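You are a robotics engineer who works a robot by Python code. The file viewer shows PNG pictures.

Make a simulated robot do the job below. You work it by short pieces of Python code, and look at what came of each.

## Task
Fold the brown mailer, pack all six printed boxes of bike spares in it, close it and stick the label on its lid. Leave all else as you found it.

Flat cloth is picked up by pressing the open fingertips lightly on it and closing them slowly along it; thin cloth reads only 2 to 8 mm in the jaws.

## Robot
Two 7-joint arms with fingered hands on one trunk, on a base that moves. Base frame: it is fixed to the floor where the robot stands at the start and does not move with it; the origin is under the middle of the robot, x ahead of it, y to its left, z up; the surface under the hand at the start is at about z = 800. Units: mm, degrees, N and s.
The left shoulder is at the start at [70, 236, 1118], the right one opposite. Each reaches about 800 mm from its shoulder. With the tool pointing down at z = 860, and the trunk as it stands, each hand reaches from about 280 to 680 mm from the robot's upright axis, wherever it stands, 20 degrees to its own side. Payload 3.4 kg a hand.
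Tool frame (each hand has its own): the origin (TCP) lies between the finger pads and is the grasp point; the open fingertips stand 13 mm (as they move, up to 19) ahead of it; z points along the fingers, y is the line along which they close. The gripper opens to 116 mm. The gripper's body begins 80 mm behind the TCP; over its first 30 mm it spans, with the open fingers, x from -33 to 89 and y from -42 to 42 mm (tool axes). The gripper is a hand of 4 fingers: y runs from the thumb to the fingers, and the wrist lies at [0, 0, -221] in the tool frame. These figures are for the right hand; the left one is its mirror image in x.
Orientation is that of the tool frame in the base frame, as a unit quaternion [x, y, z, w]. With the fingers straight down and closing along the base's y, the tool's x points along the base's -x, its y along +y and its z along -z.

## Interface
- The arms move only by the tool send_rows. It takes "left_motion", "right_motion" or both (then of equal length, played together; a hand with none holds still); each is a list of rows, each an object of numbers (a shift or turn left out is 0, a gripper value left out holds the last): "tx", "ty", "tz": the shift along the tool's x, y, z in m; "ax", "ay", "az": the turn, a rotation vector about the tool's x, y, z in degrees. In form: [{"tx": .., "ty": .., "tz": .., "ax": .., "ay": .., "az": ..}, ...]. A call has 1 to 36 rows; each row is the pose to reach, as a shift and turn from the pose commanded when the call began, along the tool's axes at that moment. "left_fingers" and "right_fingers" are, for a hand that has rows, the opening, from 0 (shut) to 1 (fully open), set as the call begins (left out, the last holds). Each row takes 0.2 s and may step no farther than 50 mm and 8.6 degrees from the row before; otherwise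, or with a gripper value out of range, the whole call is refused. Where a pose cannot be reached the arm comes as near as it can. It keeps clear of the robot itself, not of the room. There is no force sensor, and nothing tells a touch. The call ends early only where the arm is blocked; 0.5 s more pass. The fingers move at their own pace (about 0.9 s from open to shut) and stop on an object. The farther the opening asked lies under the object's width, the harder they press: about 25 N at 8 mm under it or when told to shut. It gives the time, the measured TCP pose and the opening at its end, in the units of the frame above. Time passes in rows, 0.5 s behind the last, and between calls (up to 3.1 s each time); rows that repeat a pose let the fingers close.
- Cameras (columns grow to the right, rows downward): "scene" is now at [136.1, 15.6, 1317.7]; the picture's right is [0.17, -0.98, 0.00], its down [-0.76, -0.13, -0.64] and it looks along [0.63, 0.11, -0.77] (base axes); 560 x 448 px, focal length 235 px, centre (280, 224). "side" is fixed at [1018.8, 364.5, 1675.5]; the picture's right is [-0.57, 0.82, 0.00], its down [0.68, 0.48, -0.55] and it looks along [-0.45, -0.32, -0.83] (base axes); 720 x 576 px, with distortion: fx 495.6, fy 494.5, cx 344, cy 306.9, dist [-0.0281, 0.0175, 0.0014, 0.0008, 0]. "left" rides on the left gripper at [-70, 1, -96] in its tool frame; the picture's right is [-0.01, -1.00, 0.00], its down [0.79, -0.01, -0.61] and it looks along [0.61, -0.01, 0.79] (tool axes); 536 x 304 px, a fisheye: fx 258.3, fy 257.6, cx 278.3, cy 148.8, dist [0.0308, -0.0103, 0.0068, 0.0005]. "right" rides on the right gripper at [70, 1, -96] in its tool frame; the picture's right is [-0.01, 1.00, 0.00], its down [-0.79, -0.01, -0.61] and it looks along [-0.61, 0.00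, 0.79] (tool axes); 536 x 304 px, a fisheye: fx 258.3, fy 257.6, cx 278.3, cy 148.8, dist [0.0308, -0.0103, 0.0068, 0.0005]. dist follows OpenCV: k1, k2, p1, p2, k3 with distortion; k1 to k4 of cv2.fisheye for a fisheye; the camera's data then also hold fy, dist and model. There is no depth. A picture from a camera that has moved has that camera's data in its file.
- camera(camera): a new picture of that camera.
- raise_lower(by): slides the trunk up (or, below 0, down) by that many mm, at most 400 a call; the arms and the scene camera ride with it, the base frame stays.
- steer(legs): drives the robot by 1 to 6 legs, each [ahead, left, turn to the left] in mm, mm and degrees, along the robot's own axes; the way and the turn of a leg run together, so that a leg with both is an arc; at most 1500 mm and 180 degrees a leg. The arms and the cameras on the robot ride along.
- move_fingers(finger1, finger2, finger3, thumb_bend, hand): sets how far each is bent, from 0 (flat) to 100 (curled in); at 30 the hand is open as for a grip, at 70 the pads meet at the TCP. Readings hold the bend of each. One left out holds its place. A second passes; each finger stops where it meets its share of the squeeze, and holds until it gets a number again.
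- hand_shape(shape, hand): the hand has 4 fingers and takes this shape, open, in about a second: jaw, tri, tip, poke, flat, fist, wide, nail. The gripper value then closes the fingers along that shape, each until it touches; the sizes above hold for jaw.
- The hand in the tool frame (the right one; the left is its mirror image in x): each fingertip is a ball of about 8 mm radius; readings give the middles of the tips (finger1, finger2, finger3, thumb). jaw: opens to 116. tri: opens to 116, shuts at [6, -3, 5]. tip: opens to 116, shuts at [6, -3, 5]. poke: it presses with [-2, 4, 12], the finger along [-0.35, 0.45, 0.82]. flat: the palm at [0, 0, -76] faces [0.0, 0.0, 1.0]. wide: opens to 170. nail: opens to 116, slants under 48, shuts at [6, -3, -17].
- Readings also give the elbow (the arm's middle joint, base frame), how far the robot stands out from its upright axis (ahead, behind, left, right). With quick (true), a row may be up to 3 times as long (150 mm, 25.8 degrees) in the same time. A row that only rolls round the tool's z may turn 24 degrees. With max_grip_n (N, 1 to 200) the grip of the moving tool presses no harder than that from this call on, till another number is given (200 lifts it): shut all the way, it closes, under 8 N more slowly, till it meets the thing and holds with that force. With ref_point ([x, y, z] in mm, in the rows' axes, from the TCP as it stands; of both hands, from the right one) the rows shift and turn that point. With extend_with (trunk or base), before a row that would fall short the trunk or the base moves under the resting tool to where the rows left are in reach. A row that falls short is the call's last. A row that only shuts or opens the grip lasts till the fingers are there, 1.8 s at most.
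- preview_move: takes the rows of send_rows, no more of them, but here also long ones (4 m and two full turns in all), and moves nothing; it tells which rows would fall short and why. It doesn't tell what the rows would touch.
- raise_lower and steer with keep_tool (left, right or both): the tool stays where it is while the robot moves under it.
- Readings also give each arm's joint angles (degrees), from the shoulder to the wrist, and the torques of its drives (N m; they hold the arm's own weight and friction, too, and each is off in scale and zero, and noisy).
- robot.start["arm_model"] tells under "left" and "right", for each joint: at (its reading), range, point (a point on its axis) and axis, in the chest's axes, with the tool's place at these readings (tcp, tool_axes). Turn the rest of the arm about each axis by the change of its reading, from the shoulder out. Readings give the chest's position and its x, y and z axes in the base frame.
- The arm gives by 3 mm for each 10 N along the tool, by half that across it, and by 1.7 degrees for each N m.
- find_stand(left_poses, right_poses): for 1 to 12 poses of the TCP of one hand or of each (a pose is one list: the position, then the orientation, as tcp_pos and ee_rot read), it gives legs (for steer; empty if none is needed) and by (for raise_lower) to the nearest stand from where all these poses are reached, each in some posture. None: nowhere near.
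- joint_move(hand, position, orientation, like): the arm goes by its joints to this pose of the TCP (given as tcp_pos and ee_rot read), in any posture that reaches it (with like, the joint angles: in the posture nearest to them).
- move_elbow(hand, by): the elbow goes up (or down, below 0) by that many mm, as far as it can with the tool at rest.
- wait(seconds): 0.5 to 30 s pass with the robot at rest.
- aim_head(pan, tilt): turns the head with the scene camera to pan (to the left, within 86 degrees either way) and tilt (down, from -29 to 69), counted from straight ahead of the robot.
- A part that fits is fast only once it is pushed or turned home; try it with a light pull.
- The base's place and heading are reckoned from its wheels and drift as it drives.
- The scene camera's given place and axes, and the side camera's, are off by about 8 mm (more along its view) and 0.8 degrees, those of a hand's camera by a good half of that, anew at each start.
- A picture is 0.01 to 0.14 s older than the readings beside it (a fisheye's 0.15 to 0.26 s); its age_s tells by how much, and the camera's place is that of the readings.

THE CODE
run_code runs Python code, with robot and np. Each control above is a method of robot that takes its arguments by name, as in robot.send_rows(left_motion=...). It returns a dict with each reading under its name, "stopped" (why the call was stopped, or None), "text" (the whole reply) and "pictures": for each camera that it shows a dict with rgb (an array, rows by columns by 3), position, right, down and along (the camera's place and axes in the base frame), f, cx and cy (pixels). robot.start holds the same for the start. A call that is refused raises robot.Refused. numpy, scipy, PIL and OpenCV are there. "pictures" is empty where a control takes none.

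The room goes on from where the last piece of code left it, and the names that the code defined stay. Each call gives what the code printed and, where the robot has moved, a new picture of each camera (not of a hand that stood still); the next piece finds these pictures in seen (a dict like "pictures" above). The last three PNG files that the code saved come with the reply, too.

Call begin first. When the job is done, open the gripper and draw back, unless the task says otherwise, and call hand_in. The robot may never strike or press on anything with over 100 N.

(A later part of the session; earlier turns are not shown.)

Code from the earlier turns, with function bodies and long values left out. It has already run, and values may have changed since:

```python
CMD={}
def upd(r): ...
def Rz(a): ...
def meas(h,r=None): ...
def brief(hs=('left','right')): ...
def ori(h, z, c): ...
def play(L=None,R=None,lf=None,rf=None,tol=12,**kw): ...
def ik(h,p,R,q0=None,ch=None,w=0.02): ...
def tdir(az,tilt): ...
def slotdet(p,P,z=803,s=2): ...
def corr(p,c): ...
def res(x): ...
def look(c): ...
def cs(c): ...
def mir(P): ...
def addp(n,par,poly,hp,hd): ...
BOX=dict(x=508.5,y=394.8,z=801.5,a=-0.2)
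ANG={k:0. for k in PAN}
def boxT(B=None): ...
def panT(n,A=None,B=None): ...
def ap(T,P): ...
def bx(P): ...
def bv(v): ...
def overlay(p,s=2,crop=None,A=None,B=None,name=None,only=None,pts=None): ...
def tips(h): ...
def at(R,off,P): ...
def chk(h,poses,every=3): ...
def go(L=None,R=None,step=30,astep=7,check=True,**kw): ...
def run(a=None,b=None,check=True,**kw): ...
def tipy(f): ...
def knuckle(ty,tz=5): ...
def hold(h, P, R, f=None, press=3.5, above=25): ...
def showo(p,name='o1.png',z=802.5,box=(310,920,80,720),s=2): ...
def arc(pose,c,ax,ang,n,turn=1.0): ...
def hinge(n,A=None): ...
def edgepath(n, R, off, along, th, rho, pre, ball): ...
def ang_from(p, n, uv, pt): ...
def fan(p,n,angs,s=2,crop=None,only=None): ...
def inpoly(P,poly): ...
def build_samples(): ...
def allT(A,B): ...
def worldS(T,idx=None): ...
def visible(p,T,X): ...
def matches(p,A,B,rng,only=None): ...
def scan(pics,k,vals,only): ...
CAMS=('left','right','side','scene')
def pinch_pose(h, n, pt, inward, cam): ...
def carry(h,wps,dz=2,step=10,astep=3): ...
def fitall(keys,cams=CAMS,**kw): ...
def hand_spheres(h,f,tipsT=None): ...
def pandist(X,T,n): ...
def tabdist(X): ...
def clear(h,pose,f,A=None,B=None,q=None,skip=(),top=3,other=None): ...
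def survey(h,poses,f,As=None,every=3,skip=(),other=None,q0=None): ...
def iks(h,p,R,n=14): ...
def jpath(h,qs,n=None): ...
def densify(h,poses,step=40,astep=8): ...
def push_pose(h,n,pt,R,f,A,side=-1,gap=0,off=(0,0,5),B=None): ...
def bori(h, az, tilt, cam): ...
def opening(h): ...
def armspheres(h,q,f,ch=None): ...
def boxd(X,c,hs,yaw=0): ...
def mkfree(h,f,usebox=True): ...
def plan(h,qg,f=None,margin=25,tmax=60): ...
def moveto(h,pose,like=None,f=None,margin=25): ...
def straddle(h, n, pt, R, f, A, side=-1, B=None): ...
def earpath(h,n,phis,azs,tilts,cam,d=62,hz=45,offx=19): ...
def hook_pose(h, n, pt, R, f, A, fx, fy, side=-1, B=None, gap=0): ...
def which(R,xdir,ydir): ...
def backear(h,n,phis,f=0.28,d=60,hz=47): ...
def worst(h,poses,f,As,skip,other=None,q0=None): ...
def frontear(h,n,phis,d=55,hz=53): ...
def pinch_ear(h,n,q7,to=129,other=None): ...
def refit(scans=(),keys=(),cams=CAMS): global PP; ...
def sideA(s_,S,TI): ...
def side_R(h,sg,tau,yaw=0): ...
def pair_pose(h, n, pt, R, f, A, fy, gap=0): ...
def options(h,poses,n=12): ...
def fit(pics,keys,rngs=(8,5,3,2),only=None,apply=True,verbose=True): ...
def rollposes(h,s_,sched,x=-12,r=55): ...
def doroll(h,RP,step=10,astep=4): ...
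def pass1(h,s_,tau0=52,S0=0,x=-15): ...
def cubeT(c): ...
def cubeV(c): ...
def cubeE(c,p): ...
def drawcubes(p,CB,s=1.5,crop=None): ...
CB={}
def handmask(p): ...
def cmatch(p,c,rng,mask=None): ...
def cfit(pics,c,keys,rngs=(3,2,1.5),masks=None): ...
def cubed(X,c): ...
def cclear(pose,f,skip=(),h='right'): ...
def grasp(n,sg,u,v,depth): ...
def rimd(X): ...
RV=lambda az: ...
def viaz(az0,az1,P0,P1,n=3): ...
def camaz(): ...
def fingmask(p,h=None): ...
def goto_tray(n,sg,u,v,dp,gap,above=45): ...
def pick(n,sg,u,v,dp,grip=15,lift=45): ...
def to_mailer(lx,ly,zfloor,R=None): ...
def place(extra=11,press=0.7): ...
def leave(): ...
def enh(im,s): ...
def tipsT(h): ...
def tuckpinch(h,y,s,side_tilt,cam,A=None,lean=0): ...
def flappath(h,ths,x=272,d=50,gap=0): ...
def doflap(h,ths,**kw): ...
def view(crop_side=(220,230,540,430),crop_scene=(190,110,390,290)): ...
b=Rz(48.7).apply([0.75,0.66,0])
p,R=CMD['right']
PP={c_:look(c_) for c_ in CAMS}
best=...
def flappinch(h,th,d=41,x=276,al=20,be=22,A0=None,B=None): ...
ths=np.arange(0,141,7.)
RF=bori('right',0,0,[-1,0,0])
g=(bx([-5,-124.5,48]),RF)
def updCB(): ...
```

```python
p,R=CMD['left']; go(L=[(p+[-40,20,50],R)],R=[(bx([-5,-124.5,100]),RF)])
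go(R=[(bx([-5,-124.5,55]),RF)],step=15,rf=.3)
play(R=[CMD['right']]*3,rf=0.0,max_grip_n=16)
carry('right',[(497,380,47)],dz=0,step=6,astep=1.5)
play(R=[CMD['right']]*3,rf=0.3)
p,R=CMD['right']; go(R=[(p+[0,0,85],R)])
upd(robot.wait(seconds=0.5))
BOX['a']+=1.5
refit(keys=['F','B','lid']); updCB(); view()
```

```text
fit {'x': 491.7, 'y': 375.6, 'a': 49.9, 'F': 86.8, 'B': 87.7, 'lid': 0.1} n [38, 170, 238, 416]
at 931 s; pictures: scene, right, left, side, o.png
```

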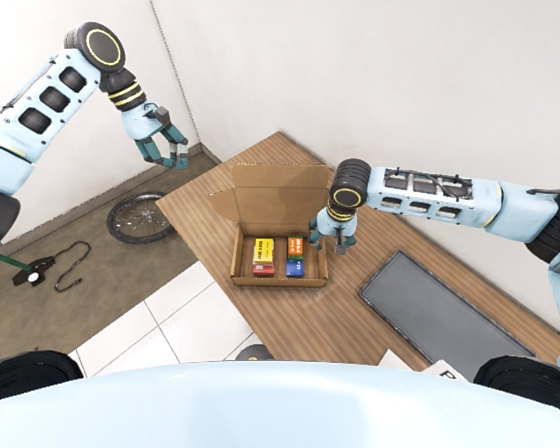

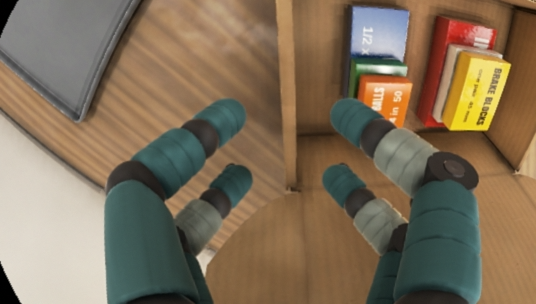

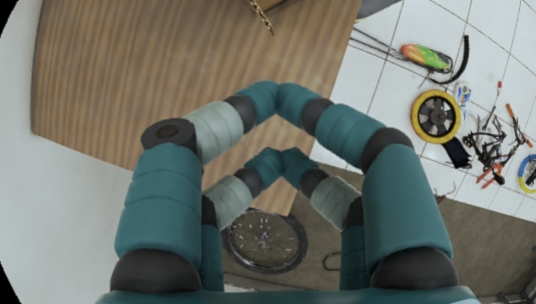

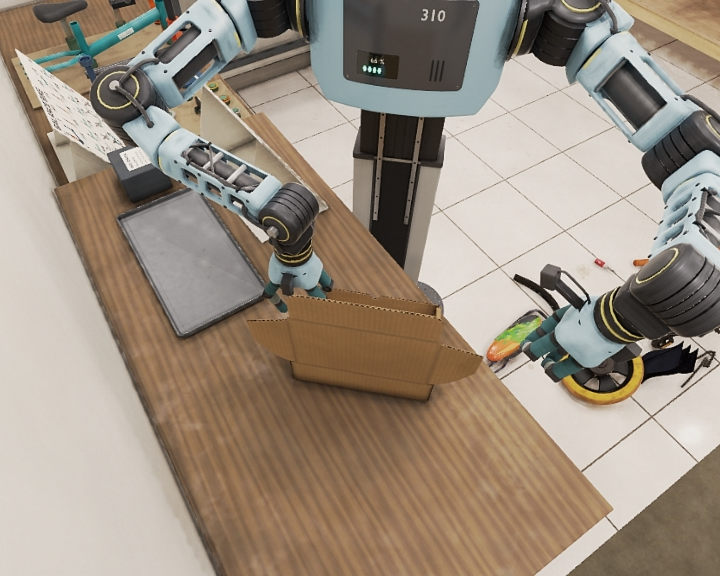

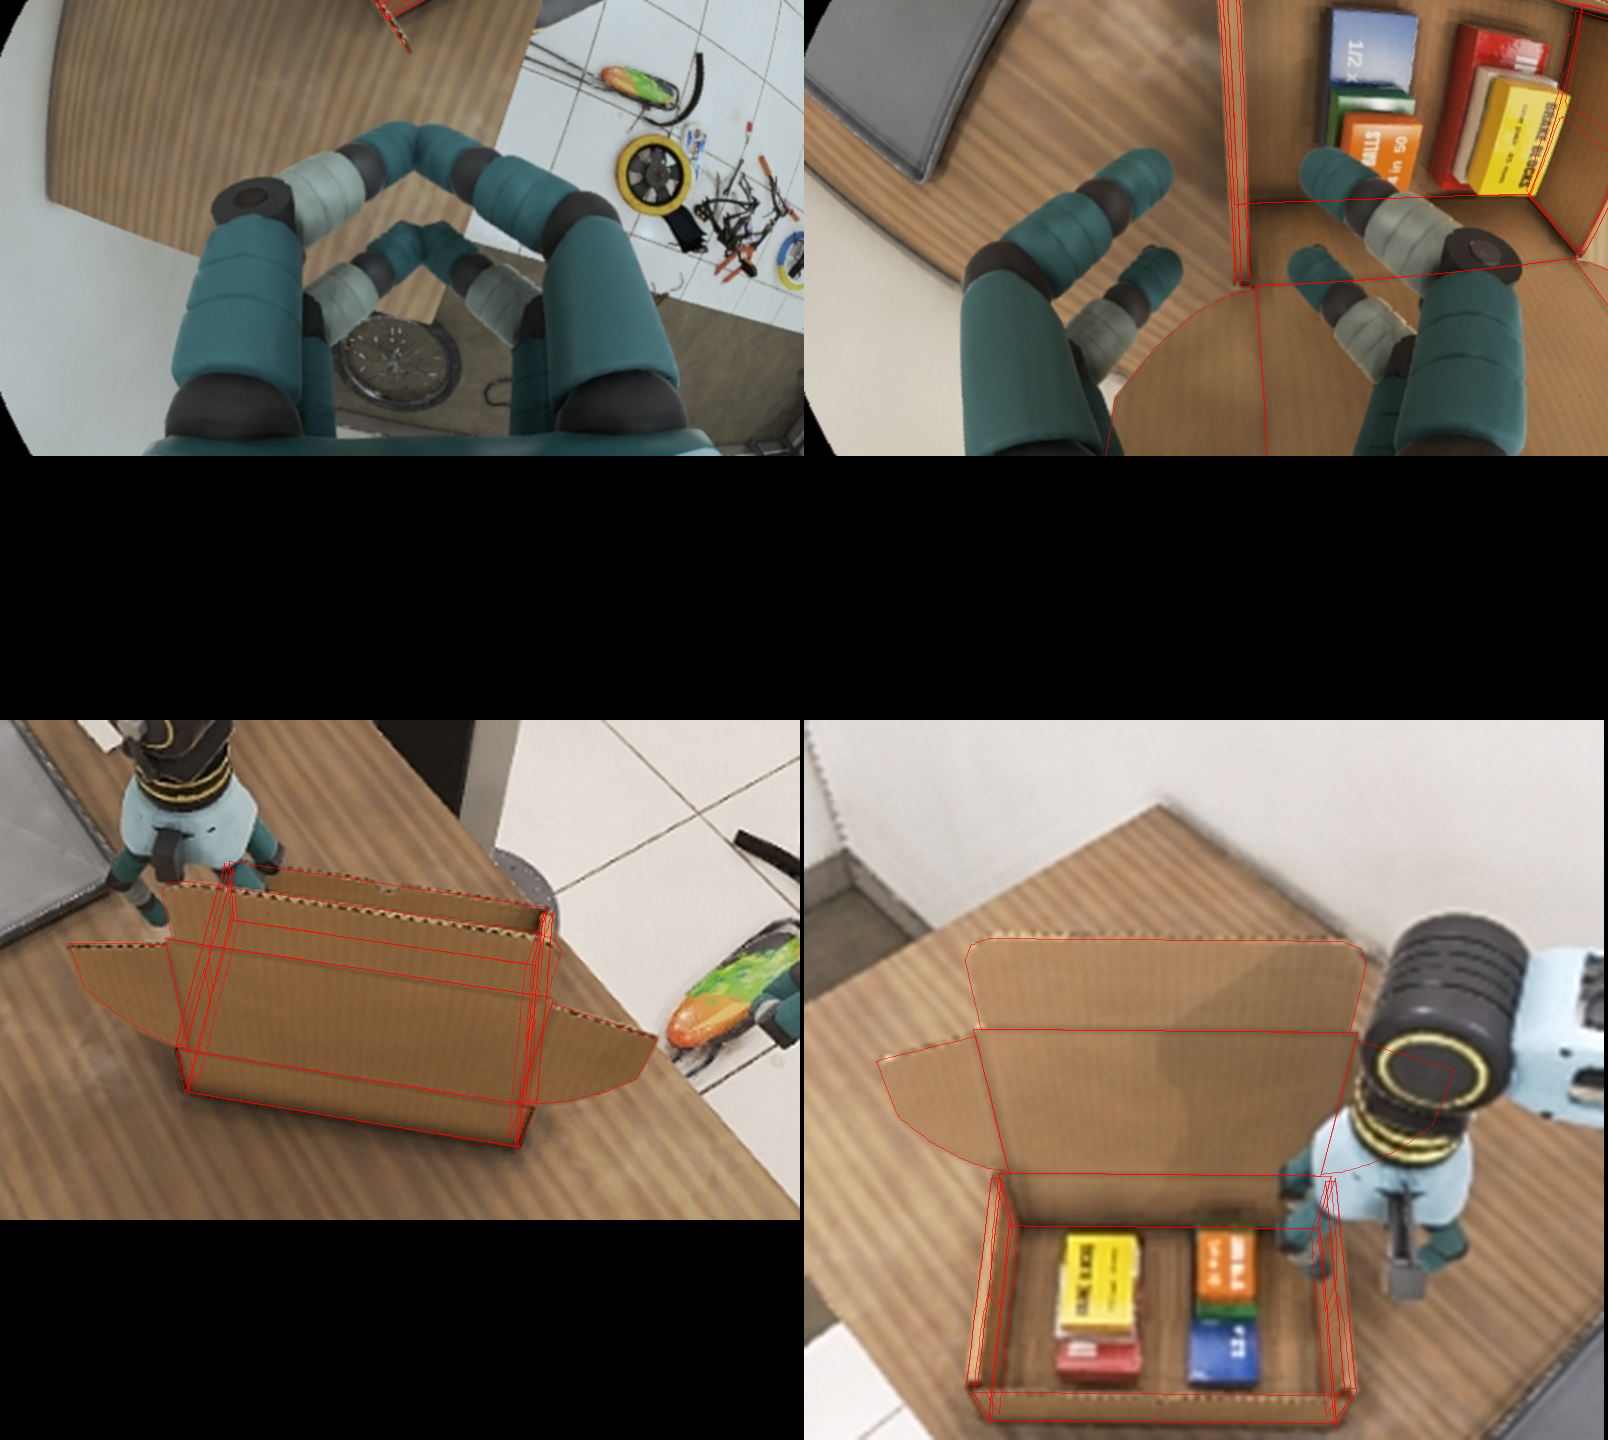

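```python
ANG.update(tuck=0,flL=0,flR=0)
FP=dict(d=42,x=274,al=26,be=24)
ths=np.arange(0,141,7.); QS={}
for h,q0 in (('left',[74,19,-76,49,79,-97,-140]),('right',[78,17,-84,46,86,-94,-140])):
    n='flL' if h=='left' else 'flR'; o='right' if h=='left' else 'left'; q=np.array(q0,float)
    for th in ths[::4]:
        ps,A=flappinch(h,th,**FP); A['flL']=A['flR']=th; q,e1,e2=ik(h,*ps,q); QS.setdefault(h,q)
        print(h,th,round(e1,1),q.round(0),clear(h,ps,.04,A,q=q,skip=((n,'tip'),),other=(flappinch(o,th,**FP)[0],.04),top=4))
    ps,A=flappinch(h,0,**FP); S,G=hand_spheres(h,0.04); X=ps[1].apply(S[:,:3])+ps[0]; print(ap(np.linalg.inv(panT(n,A)),X[[0,12,24,36]]).round(1))
```

```text
left 0.0 0.0 [  65.   26.  -64.   51.   97. -103. -162.] [(3, 'flL', 'dist'), (16, 'lid', 'tip'), (34, 'tuck', 'dist'), (104, 'SL', 'tip')]
left 28.0 0.0 [  54.   44.  -59.   81.  100.  -85. -129.] [(3, 'flL', 'dist'), (16, 'lid', 'tip'), (33, 'tuck', 'dist'), (103, 'SL', 'tip')]
left 56.0 0.0 [ 46.  56. -57. 104.  91. -65. -93.] [(3, 'flL', 'dist'), (16, 'lid', 'tip'), (32, 'tuck', 'dist'), (99, 'SL', 'tip')]
left 84.0 0.0 [ 38.  58. -55. 121.  63. -60. -48.] [(3, 'flL', 'dist'), (16, 'lid', 'tip'), (29, 'tuck', 'dist'), (96, 'IL', 'tip')]
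left 112.0 0.0 [ 34.  46. -55. 126.  34. -76.  -9.] [(3, 'flL', 'dist'), (12, 'lid', 'tip'), (20, 'tuck', 'dist'), (98, 'IL', 'tip')]
left 140.0 0.0 [ 36.  29. -59. 119.  16. -98.  16.] [(1, 'lid', 'tip'), (2, 'tuck', 'dist'), (3, 'flL', 'dist'), (13, 'hand', 'cam')]
[[261.9 174.7  -9.4]
 [269.4 178.4   9.4]
 [278.6 140.6  -9.4]
 [286.1 144.3   9.4]]
right 0.0 0.0 [  69.   28.  -73.   53.  104.  -99. -161.] [(3, 'flR', 'dist'), (16, 'lid', 'tip'), (34, 'tuck', 'dist'), (46, 'wall', 'wrist')]
right 28.0 0.0 [  61.   47.  -69.   82.  106.  -80. -129.] [(3, 'flR', 'dist'), (16, 'lid', 'tip'), (33, 'tuck', 'dist'), (75, 'wall', 'wrist')]
right 56.0 0.0 [ 55.  59. -69. 105.  95. -59. -92.] [(3, 'flR', 'dist'), (16, 'lid', 'tip'), (32, 'tuck', 'dist'), (99, 'SR', 'tip')]
right 84.0 0.0 [ 48.  60. -66. 121.  64. -55. -43.] [(3, 'flR', 'dist'), (16, 'lid', 'tip'), (29, 'tuck', 'dist'), (96, 'SR', 'tip')]
right 112.0 0.0 [ 44.  49. -65. 126.  36. -73.  -2.] [(3, 'flR', 'dist'), (12, 'lid', 'tip'), (20, 'tuck', 'dist'), (97, 'IR', 'tip')]
right 140.0 0.0 [ 44.  31. -67. 119.  22. -96.  24.] [(1, 'lid', 'tip'), (2, 'tuck', 'dist'), (3, 'flR', 'dist'), (13, 'hand', 'cam')]
[[ 278.6 -140.6   -9.4]
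 [ 286.1 -144.3    9.4]
 [ 261.9 -174.7   -9.4]
 [ 269.4 -178.4    9.4]]
at 931 s; pictures: none, as the robot has not moved
```

```python
for h in ('right','left'):
    ps,A=flappinch(h,0,**FP); sg=1 if h=='left' else -1
    moveto(h,(ps[0]+bv([0,sg*12,58]),ps[1]),like=QS[h],f=0.36)
upd(robot.wait(seconds=.5))
refit(keys=['B','lid','flL','flR']); view(); brief()
```

```text
fit {'x': 490.9, 'y': 375.6, 'a': 49.6, 'B': 87.0, 'lid': 0.7, 'flL': 2.0, 'flR': 0.5} n [198, 288, 253, 465]
l p [ 419.4  555.1 1057.9] err [ 2.  -1.7  1.5] rerr 0.4 open 42.1 q [  66.   29.  -56.   59.   96. -111. -155.] elb [ 154.  515. 1216.]
r p [ 683.9  333.  1057.2] err [ 0.9 -0.5  0.8] rerr 0.4 open 36.0 q [  73.   33.  -70.   60.  107. -104. -156.] elb [ 703.   64. 1240.]
t 951.5 base [229.5  61.4  50.2] chestz 1300.5
at 951 s; pictures: scene, right, left, side, o.png
```

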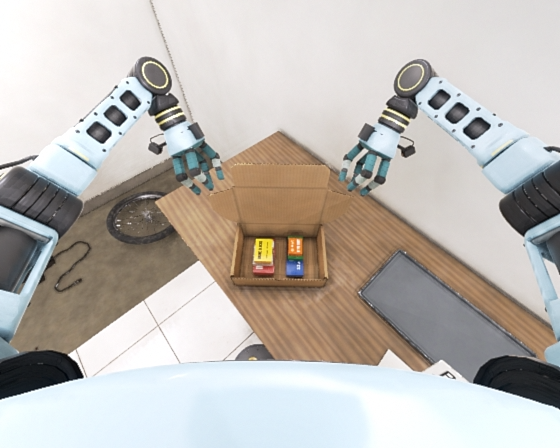

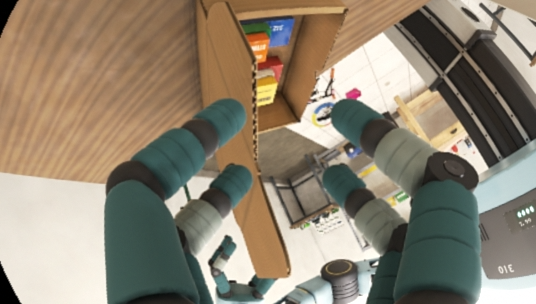

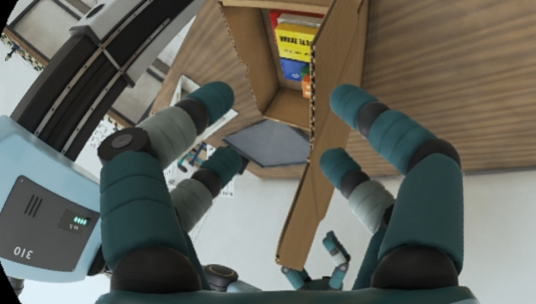

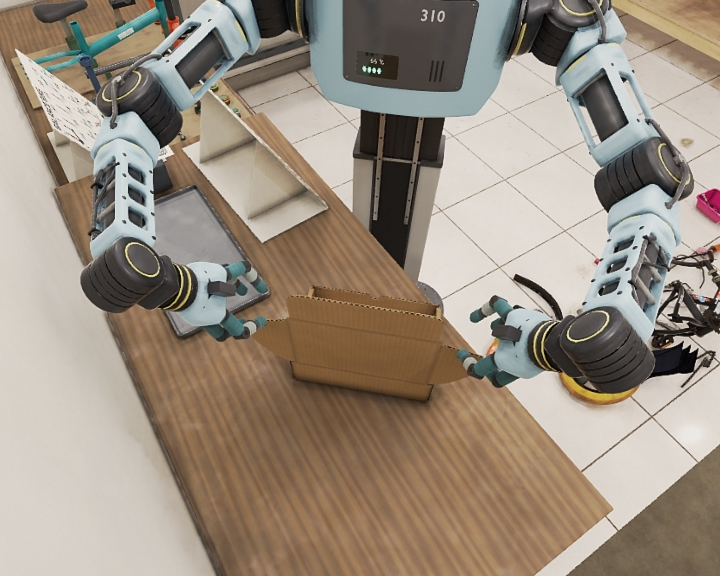

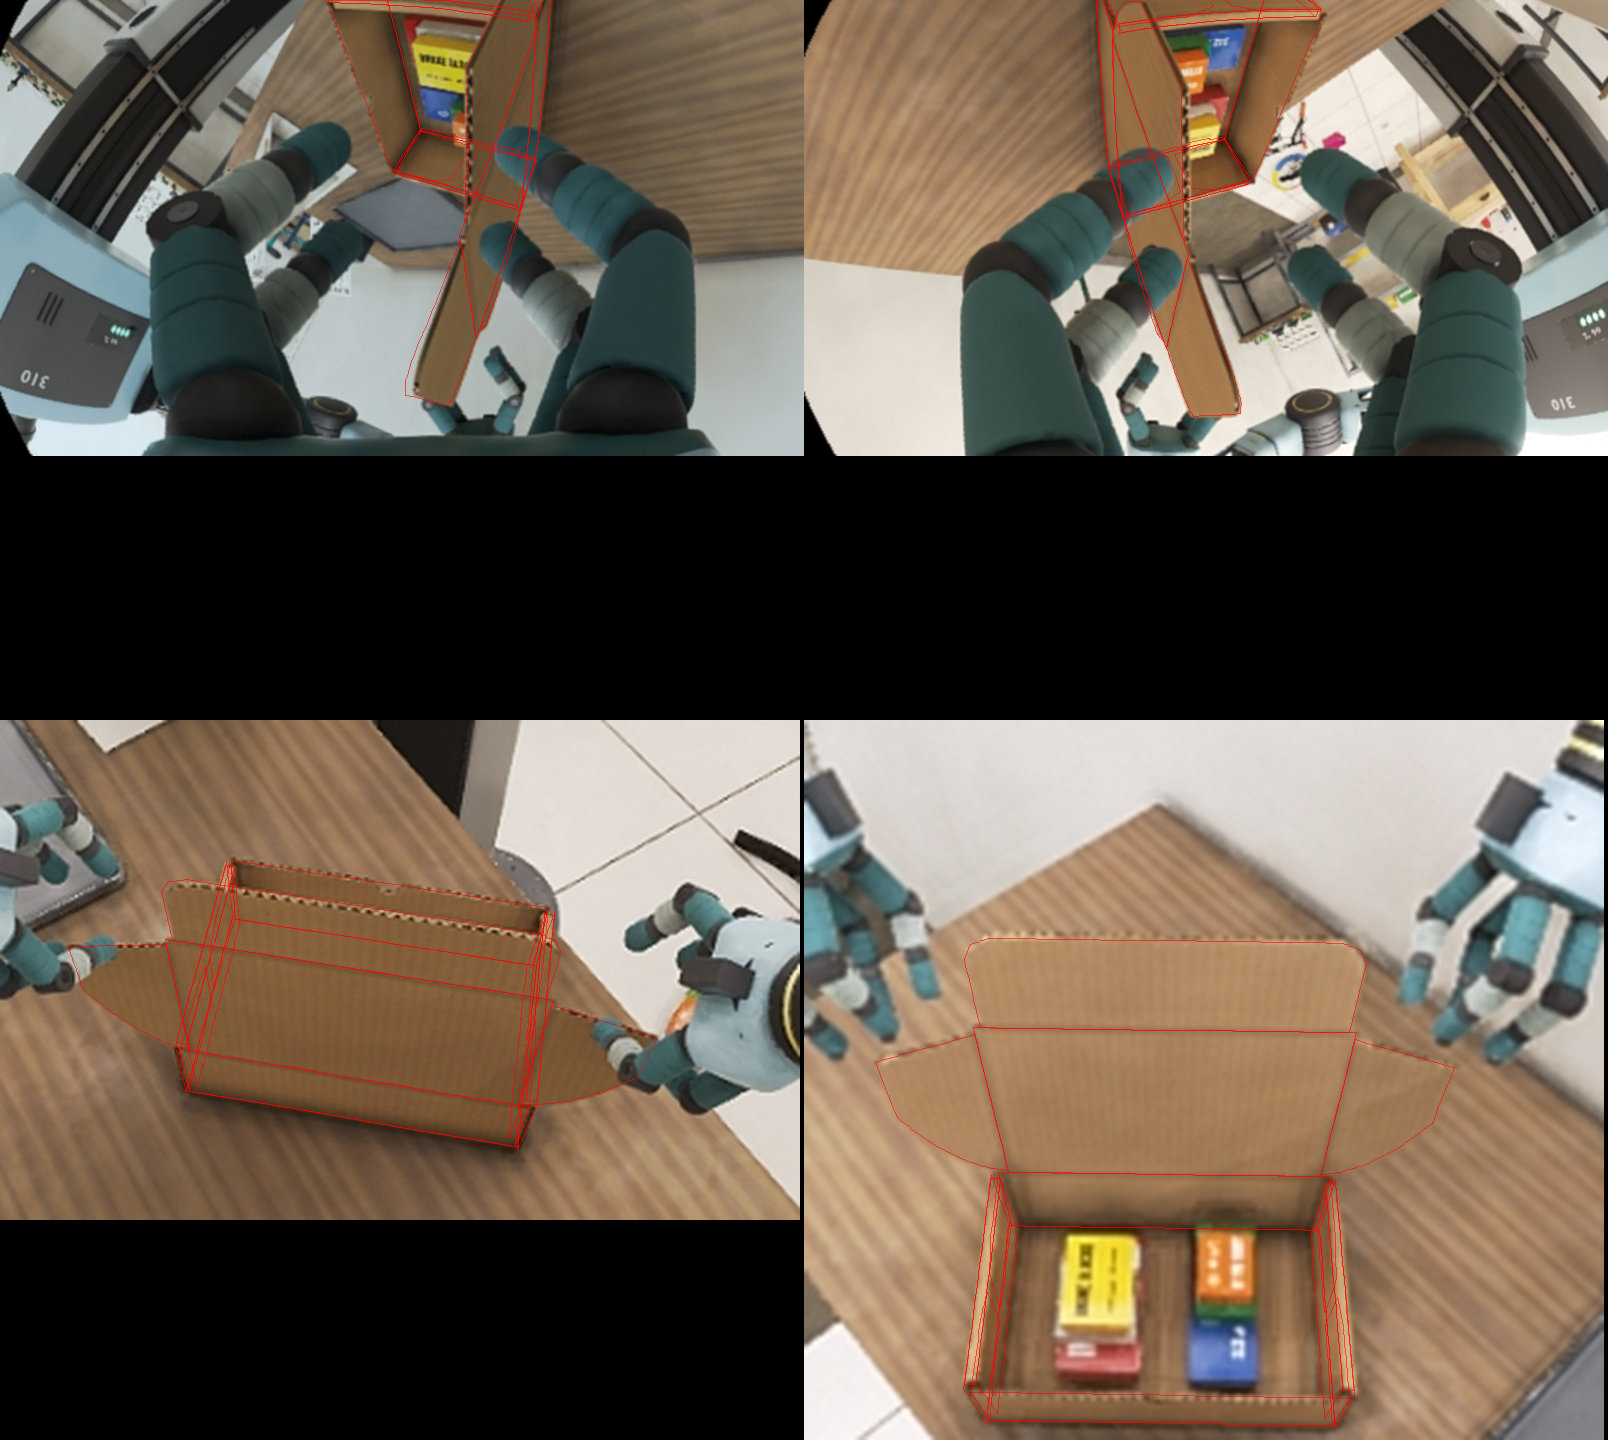

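```python
ANG.update(flL=0,flR=0)
E={h:meas(h)[0]-CMD[h][0] for h in ('left','right')}
def fp(h,th,A0=None): 
    ps,_=flappinch(h,th,A0=A0,**FP); return (ps[0]-E[h]*.7,ps[1])
go(L=[fp('left',0)],R=[fp('right',0)],step=15)
play(L=[CMD['left']]*2,R=[CMD['right']]*2,lf=.12,rf=.12,max_grip_n=25)
play(L=[CMD['left']]*3,R=[CMD['right']]*3,lf=.015,rf=.015)
print(tipsT('left'),tipsT('right'))
refit(keys=['B','lid','flL','flR']); view(); brief()
```

```text
[[-18.6, 5.6, 4.2], [18.7, 5.0, 4.3], [19.1, -7.3, 3.2], [-17.3, -6.1, 3.1]] [[19.3, 6.1, 5.1], [-18.4, 6.7, 4.0], [-19.0, -6.3, 3.6], [17.5, -5.6, 2.9]]
fit {'x': 488.3, 'y': 371.7, 'a': 49.5, 'B': 87.2, 'lid': -1.6, 'flL': -0.8, 'flR': 0.7} n [149, 178, 260, 454]
l p [428.5 548.5 997.5] err [ 2.2 -3.1  0.3] rerr 0.5 open 1.7 q [  63.   25.  -58.   53.   92. -106. -161.] elb [ 171.  506. 1195.]
r p [673.  340.3 997.4] err [ 0.  -1.1 -0.3] rerr 0.5 open 0.6 q [  68.   30.  -72.   56.  104.  -99. -160.] elb [ 691.   72. 1216.]
t 956.4 base [229.5  61.4  50.2] chestz 1300.5
at 956 s; pictures: scene, right, left, side, o.png
```

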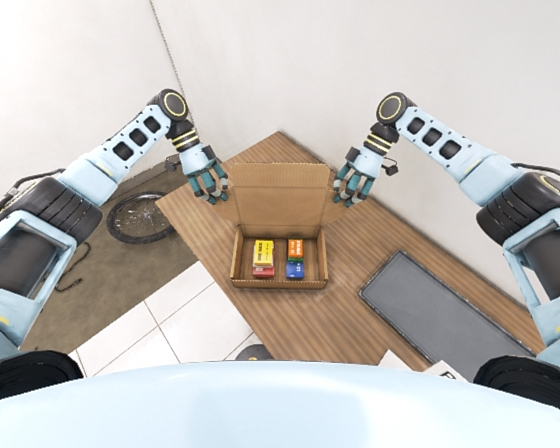

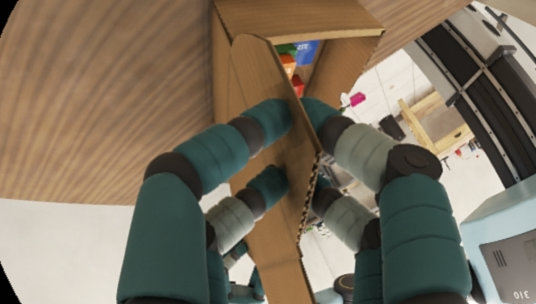

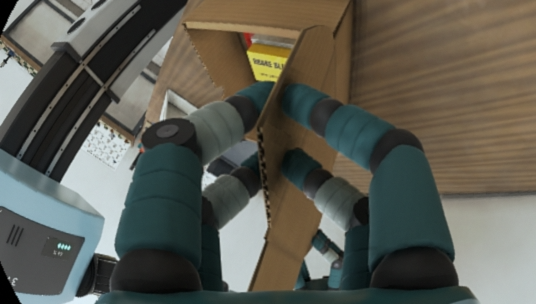

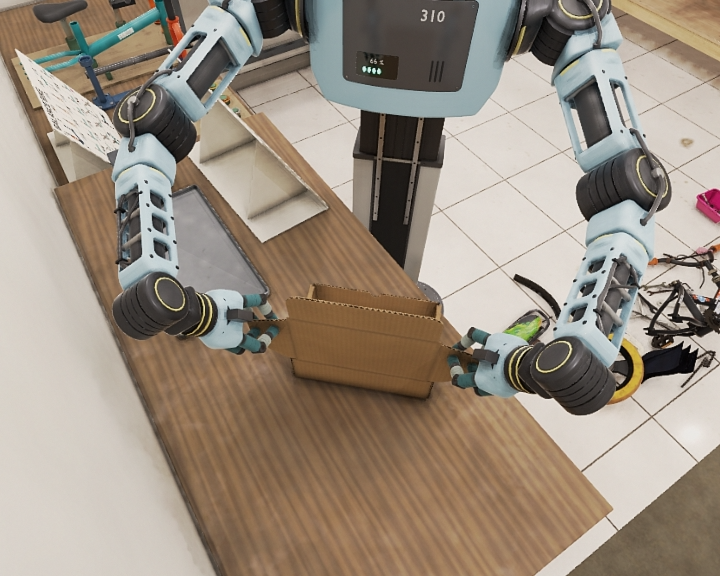

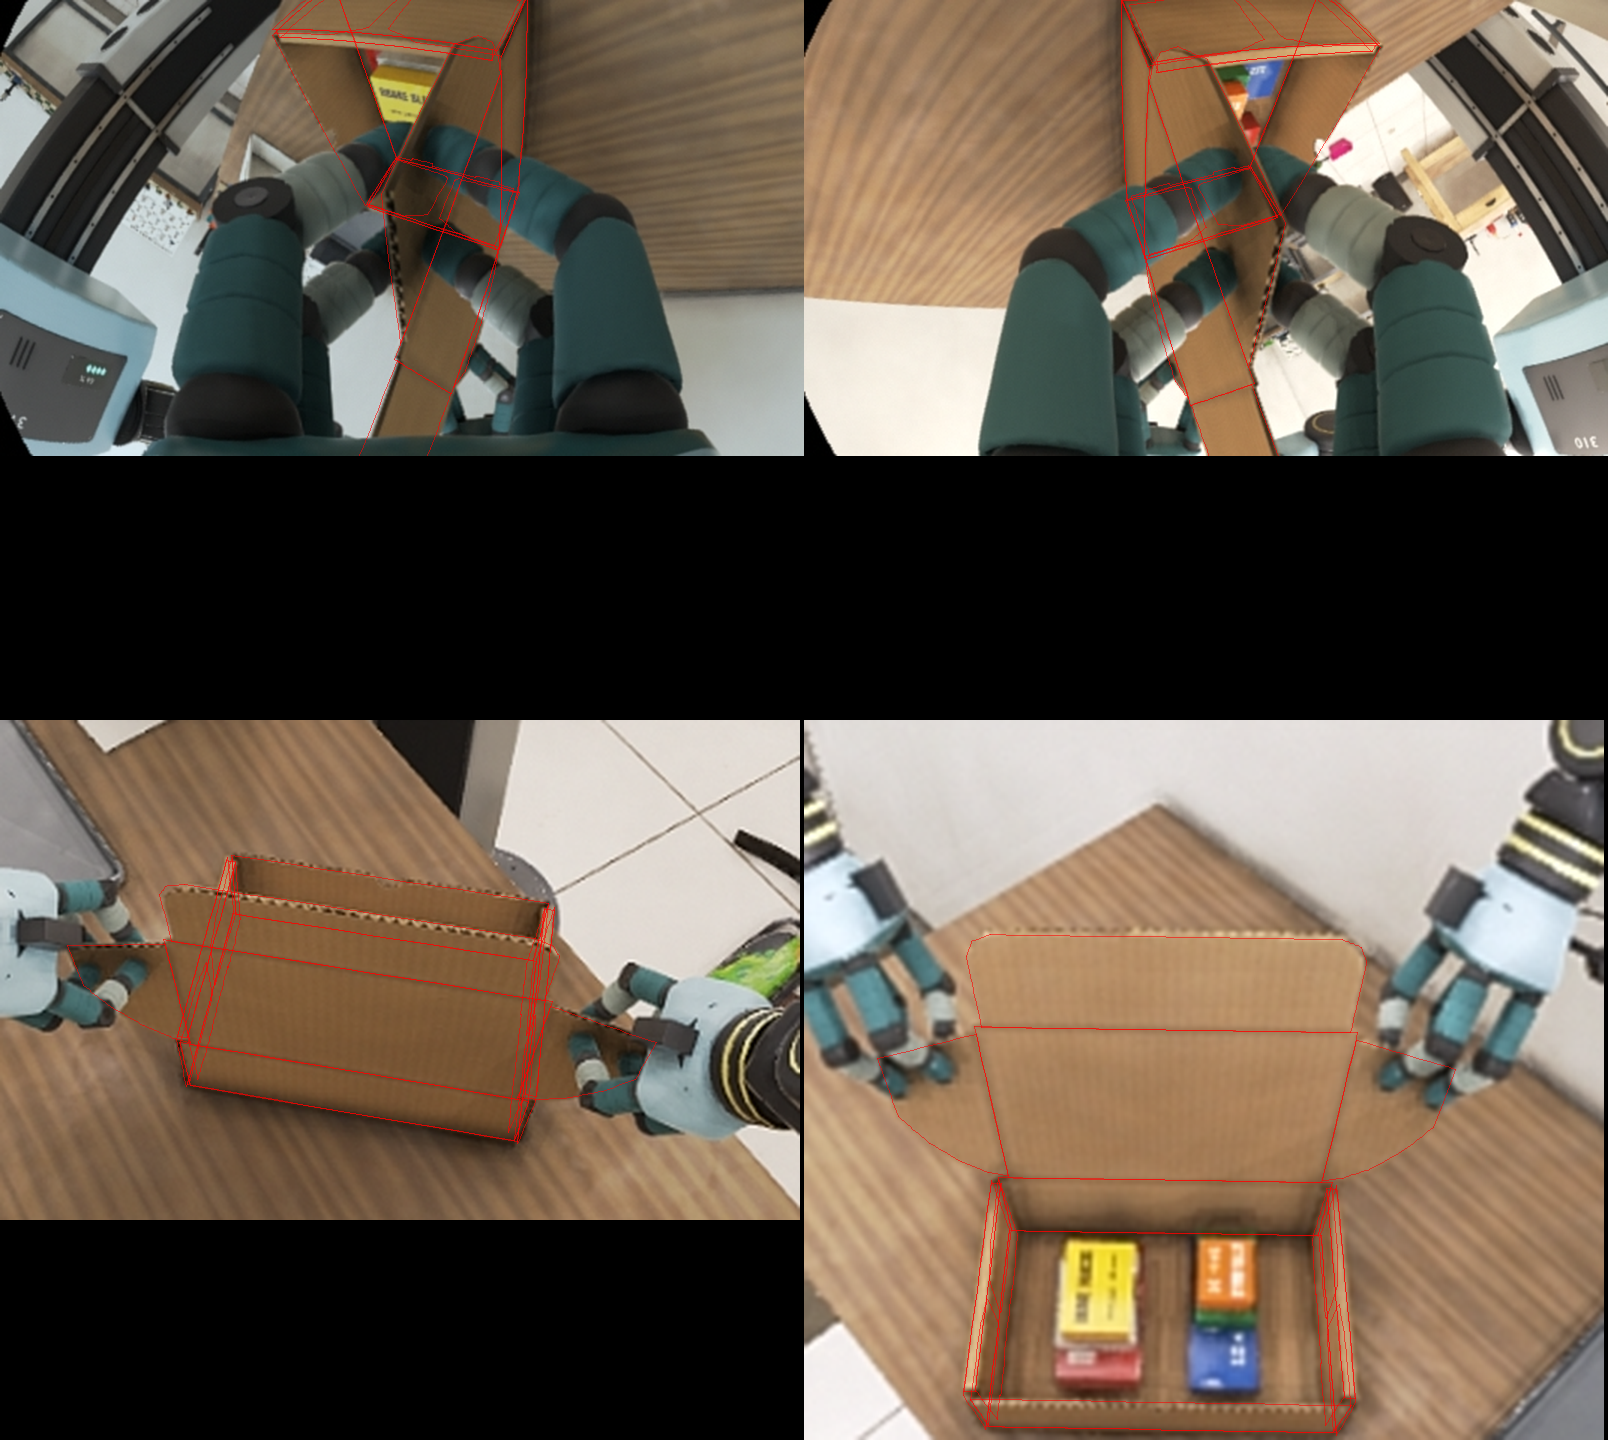

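```python
HG={h:hinge('flL' if h=='left' else 'flR') for h in ('left','right')}; TH={'v':0.}
def turnflaps(to,step=5):
    d=to-TH['v']; n=int(np.ceil(abs(d)/step))
    run(arc(CMD['left'],*HG['left'],d,n),arc(CMD['right'],*HG['right'],d,n)); TH['v']=to; upd(robot.wait(seconds=.5))
    print(tipsT('left'),tipsT('right'))
def flapscan(lo,hi):
    refit(scans=[('flL',lo,hi,['flL']),('flR',lo,hi,['flR'])],keys=['B','lid'])
turnflaps(50); ANG.update(flL=45,flR=45); flapscan(26,56); view()
```

```text
[[-19.2, 4.8, 4.0], [18.7, 5.0, 4.3], [18.5, -5.5, 2.4], [-19.8, -6.8, 2.9]] [[19.1, 7.7, 4.3], [-18.4, 6.7, 4.0], [-18.9, -4.5, 3.4], [17.5, -5.6, 2.9]]
scan [('flL', 50.0), ('flR', 50.0)]
fit {'x': 483.8, 'y': 364.4, 'a': 50.7, 'flL': 45.6, 'flR': 51.2, 'B': 87.3, 'lid': -4.5} n [226, 282, 316, 525]
at 960 s; pictures: scene, right, left, side, o.png
```

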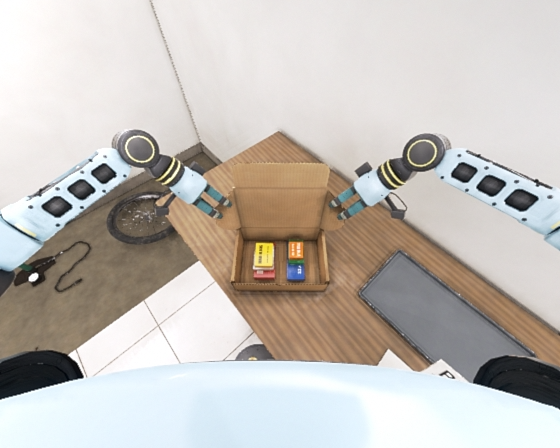

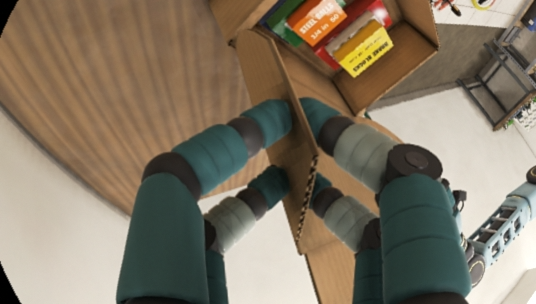

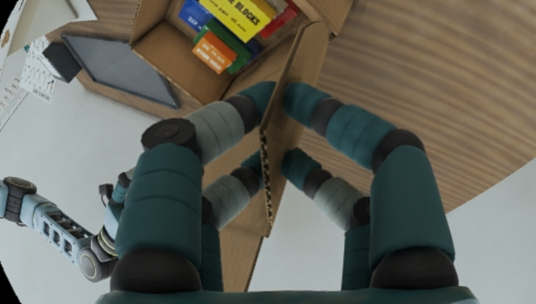

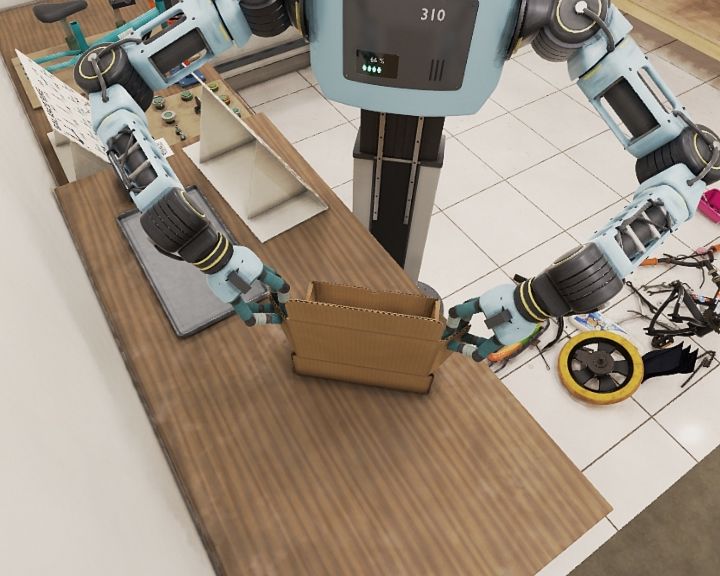

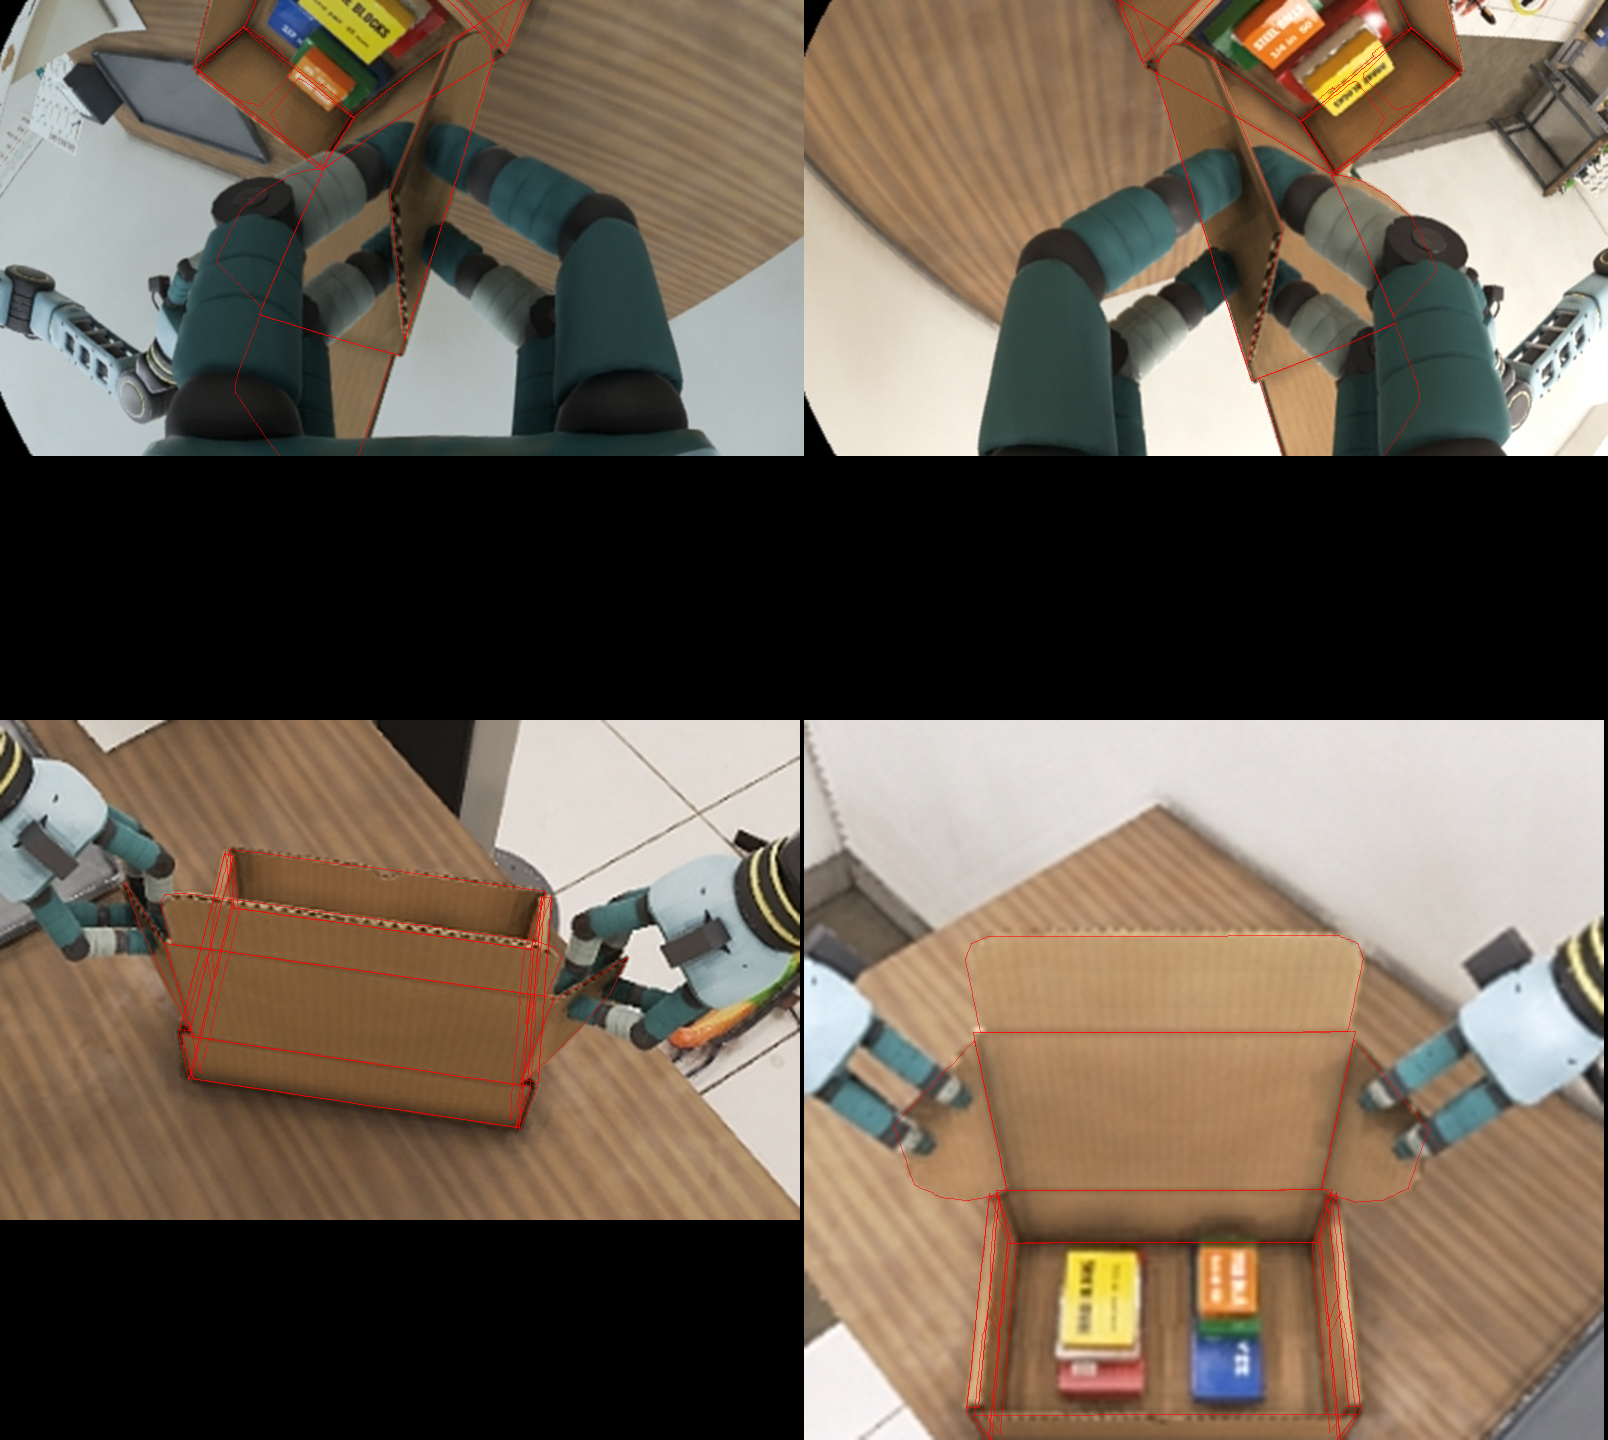

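```python
HG={h:hinge('flL' if h=='left' else 'flR') for h in ('left','right')}
turnflaps(100); ANG.update(flL=96,flR=100); flapscan(84,110); view(crop_scene=(190,120,390,300))
```

```text
[[-19.2, 4.8, 4.0], [19.0, 7.2, 4.2], [18.5, -5.5, 2.4], [-17.7, -7.2, 3.2]] [[19.1, 7.7, 4.3], [-18.3, 7.8, 4.1], [-18.9, -4.5, 3.4], [17.5, -5.6, 2.9]]
scan [('flL', 94.0), ('flR', 98.0)]
fit {'x': 484.2, 'y': 364.9, 'a': 51.1, 'flL': 94.4, 'flR': 97.1, 'B': 86.0, 'lid': -2.1} n [103, 108, 253, 457]
at 963 s; pictures: scene, right, left, side, o.png
```

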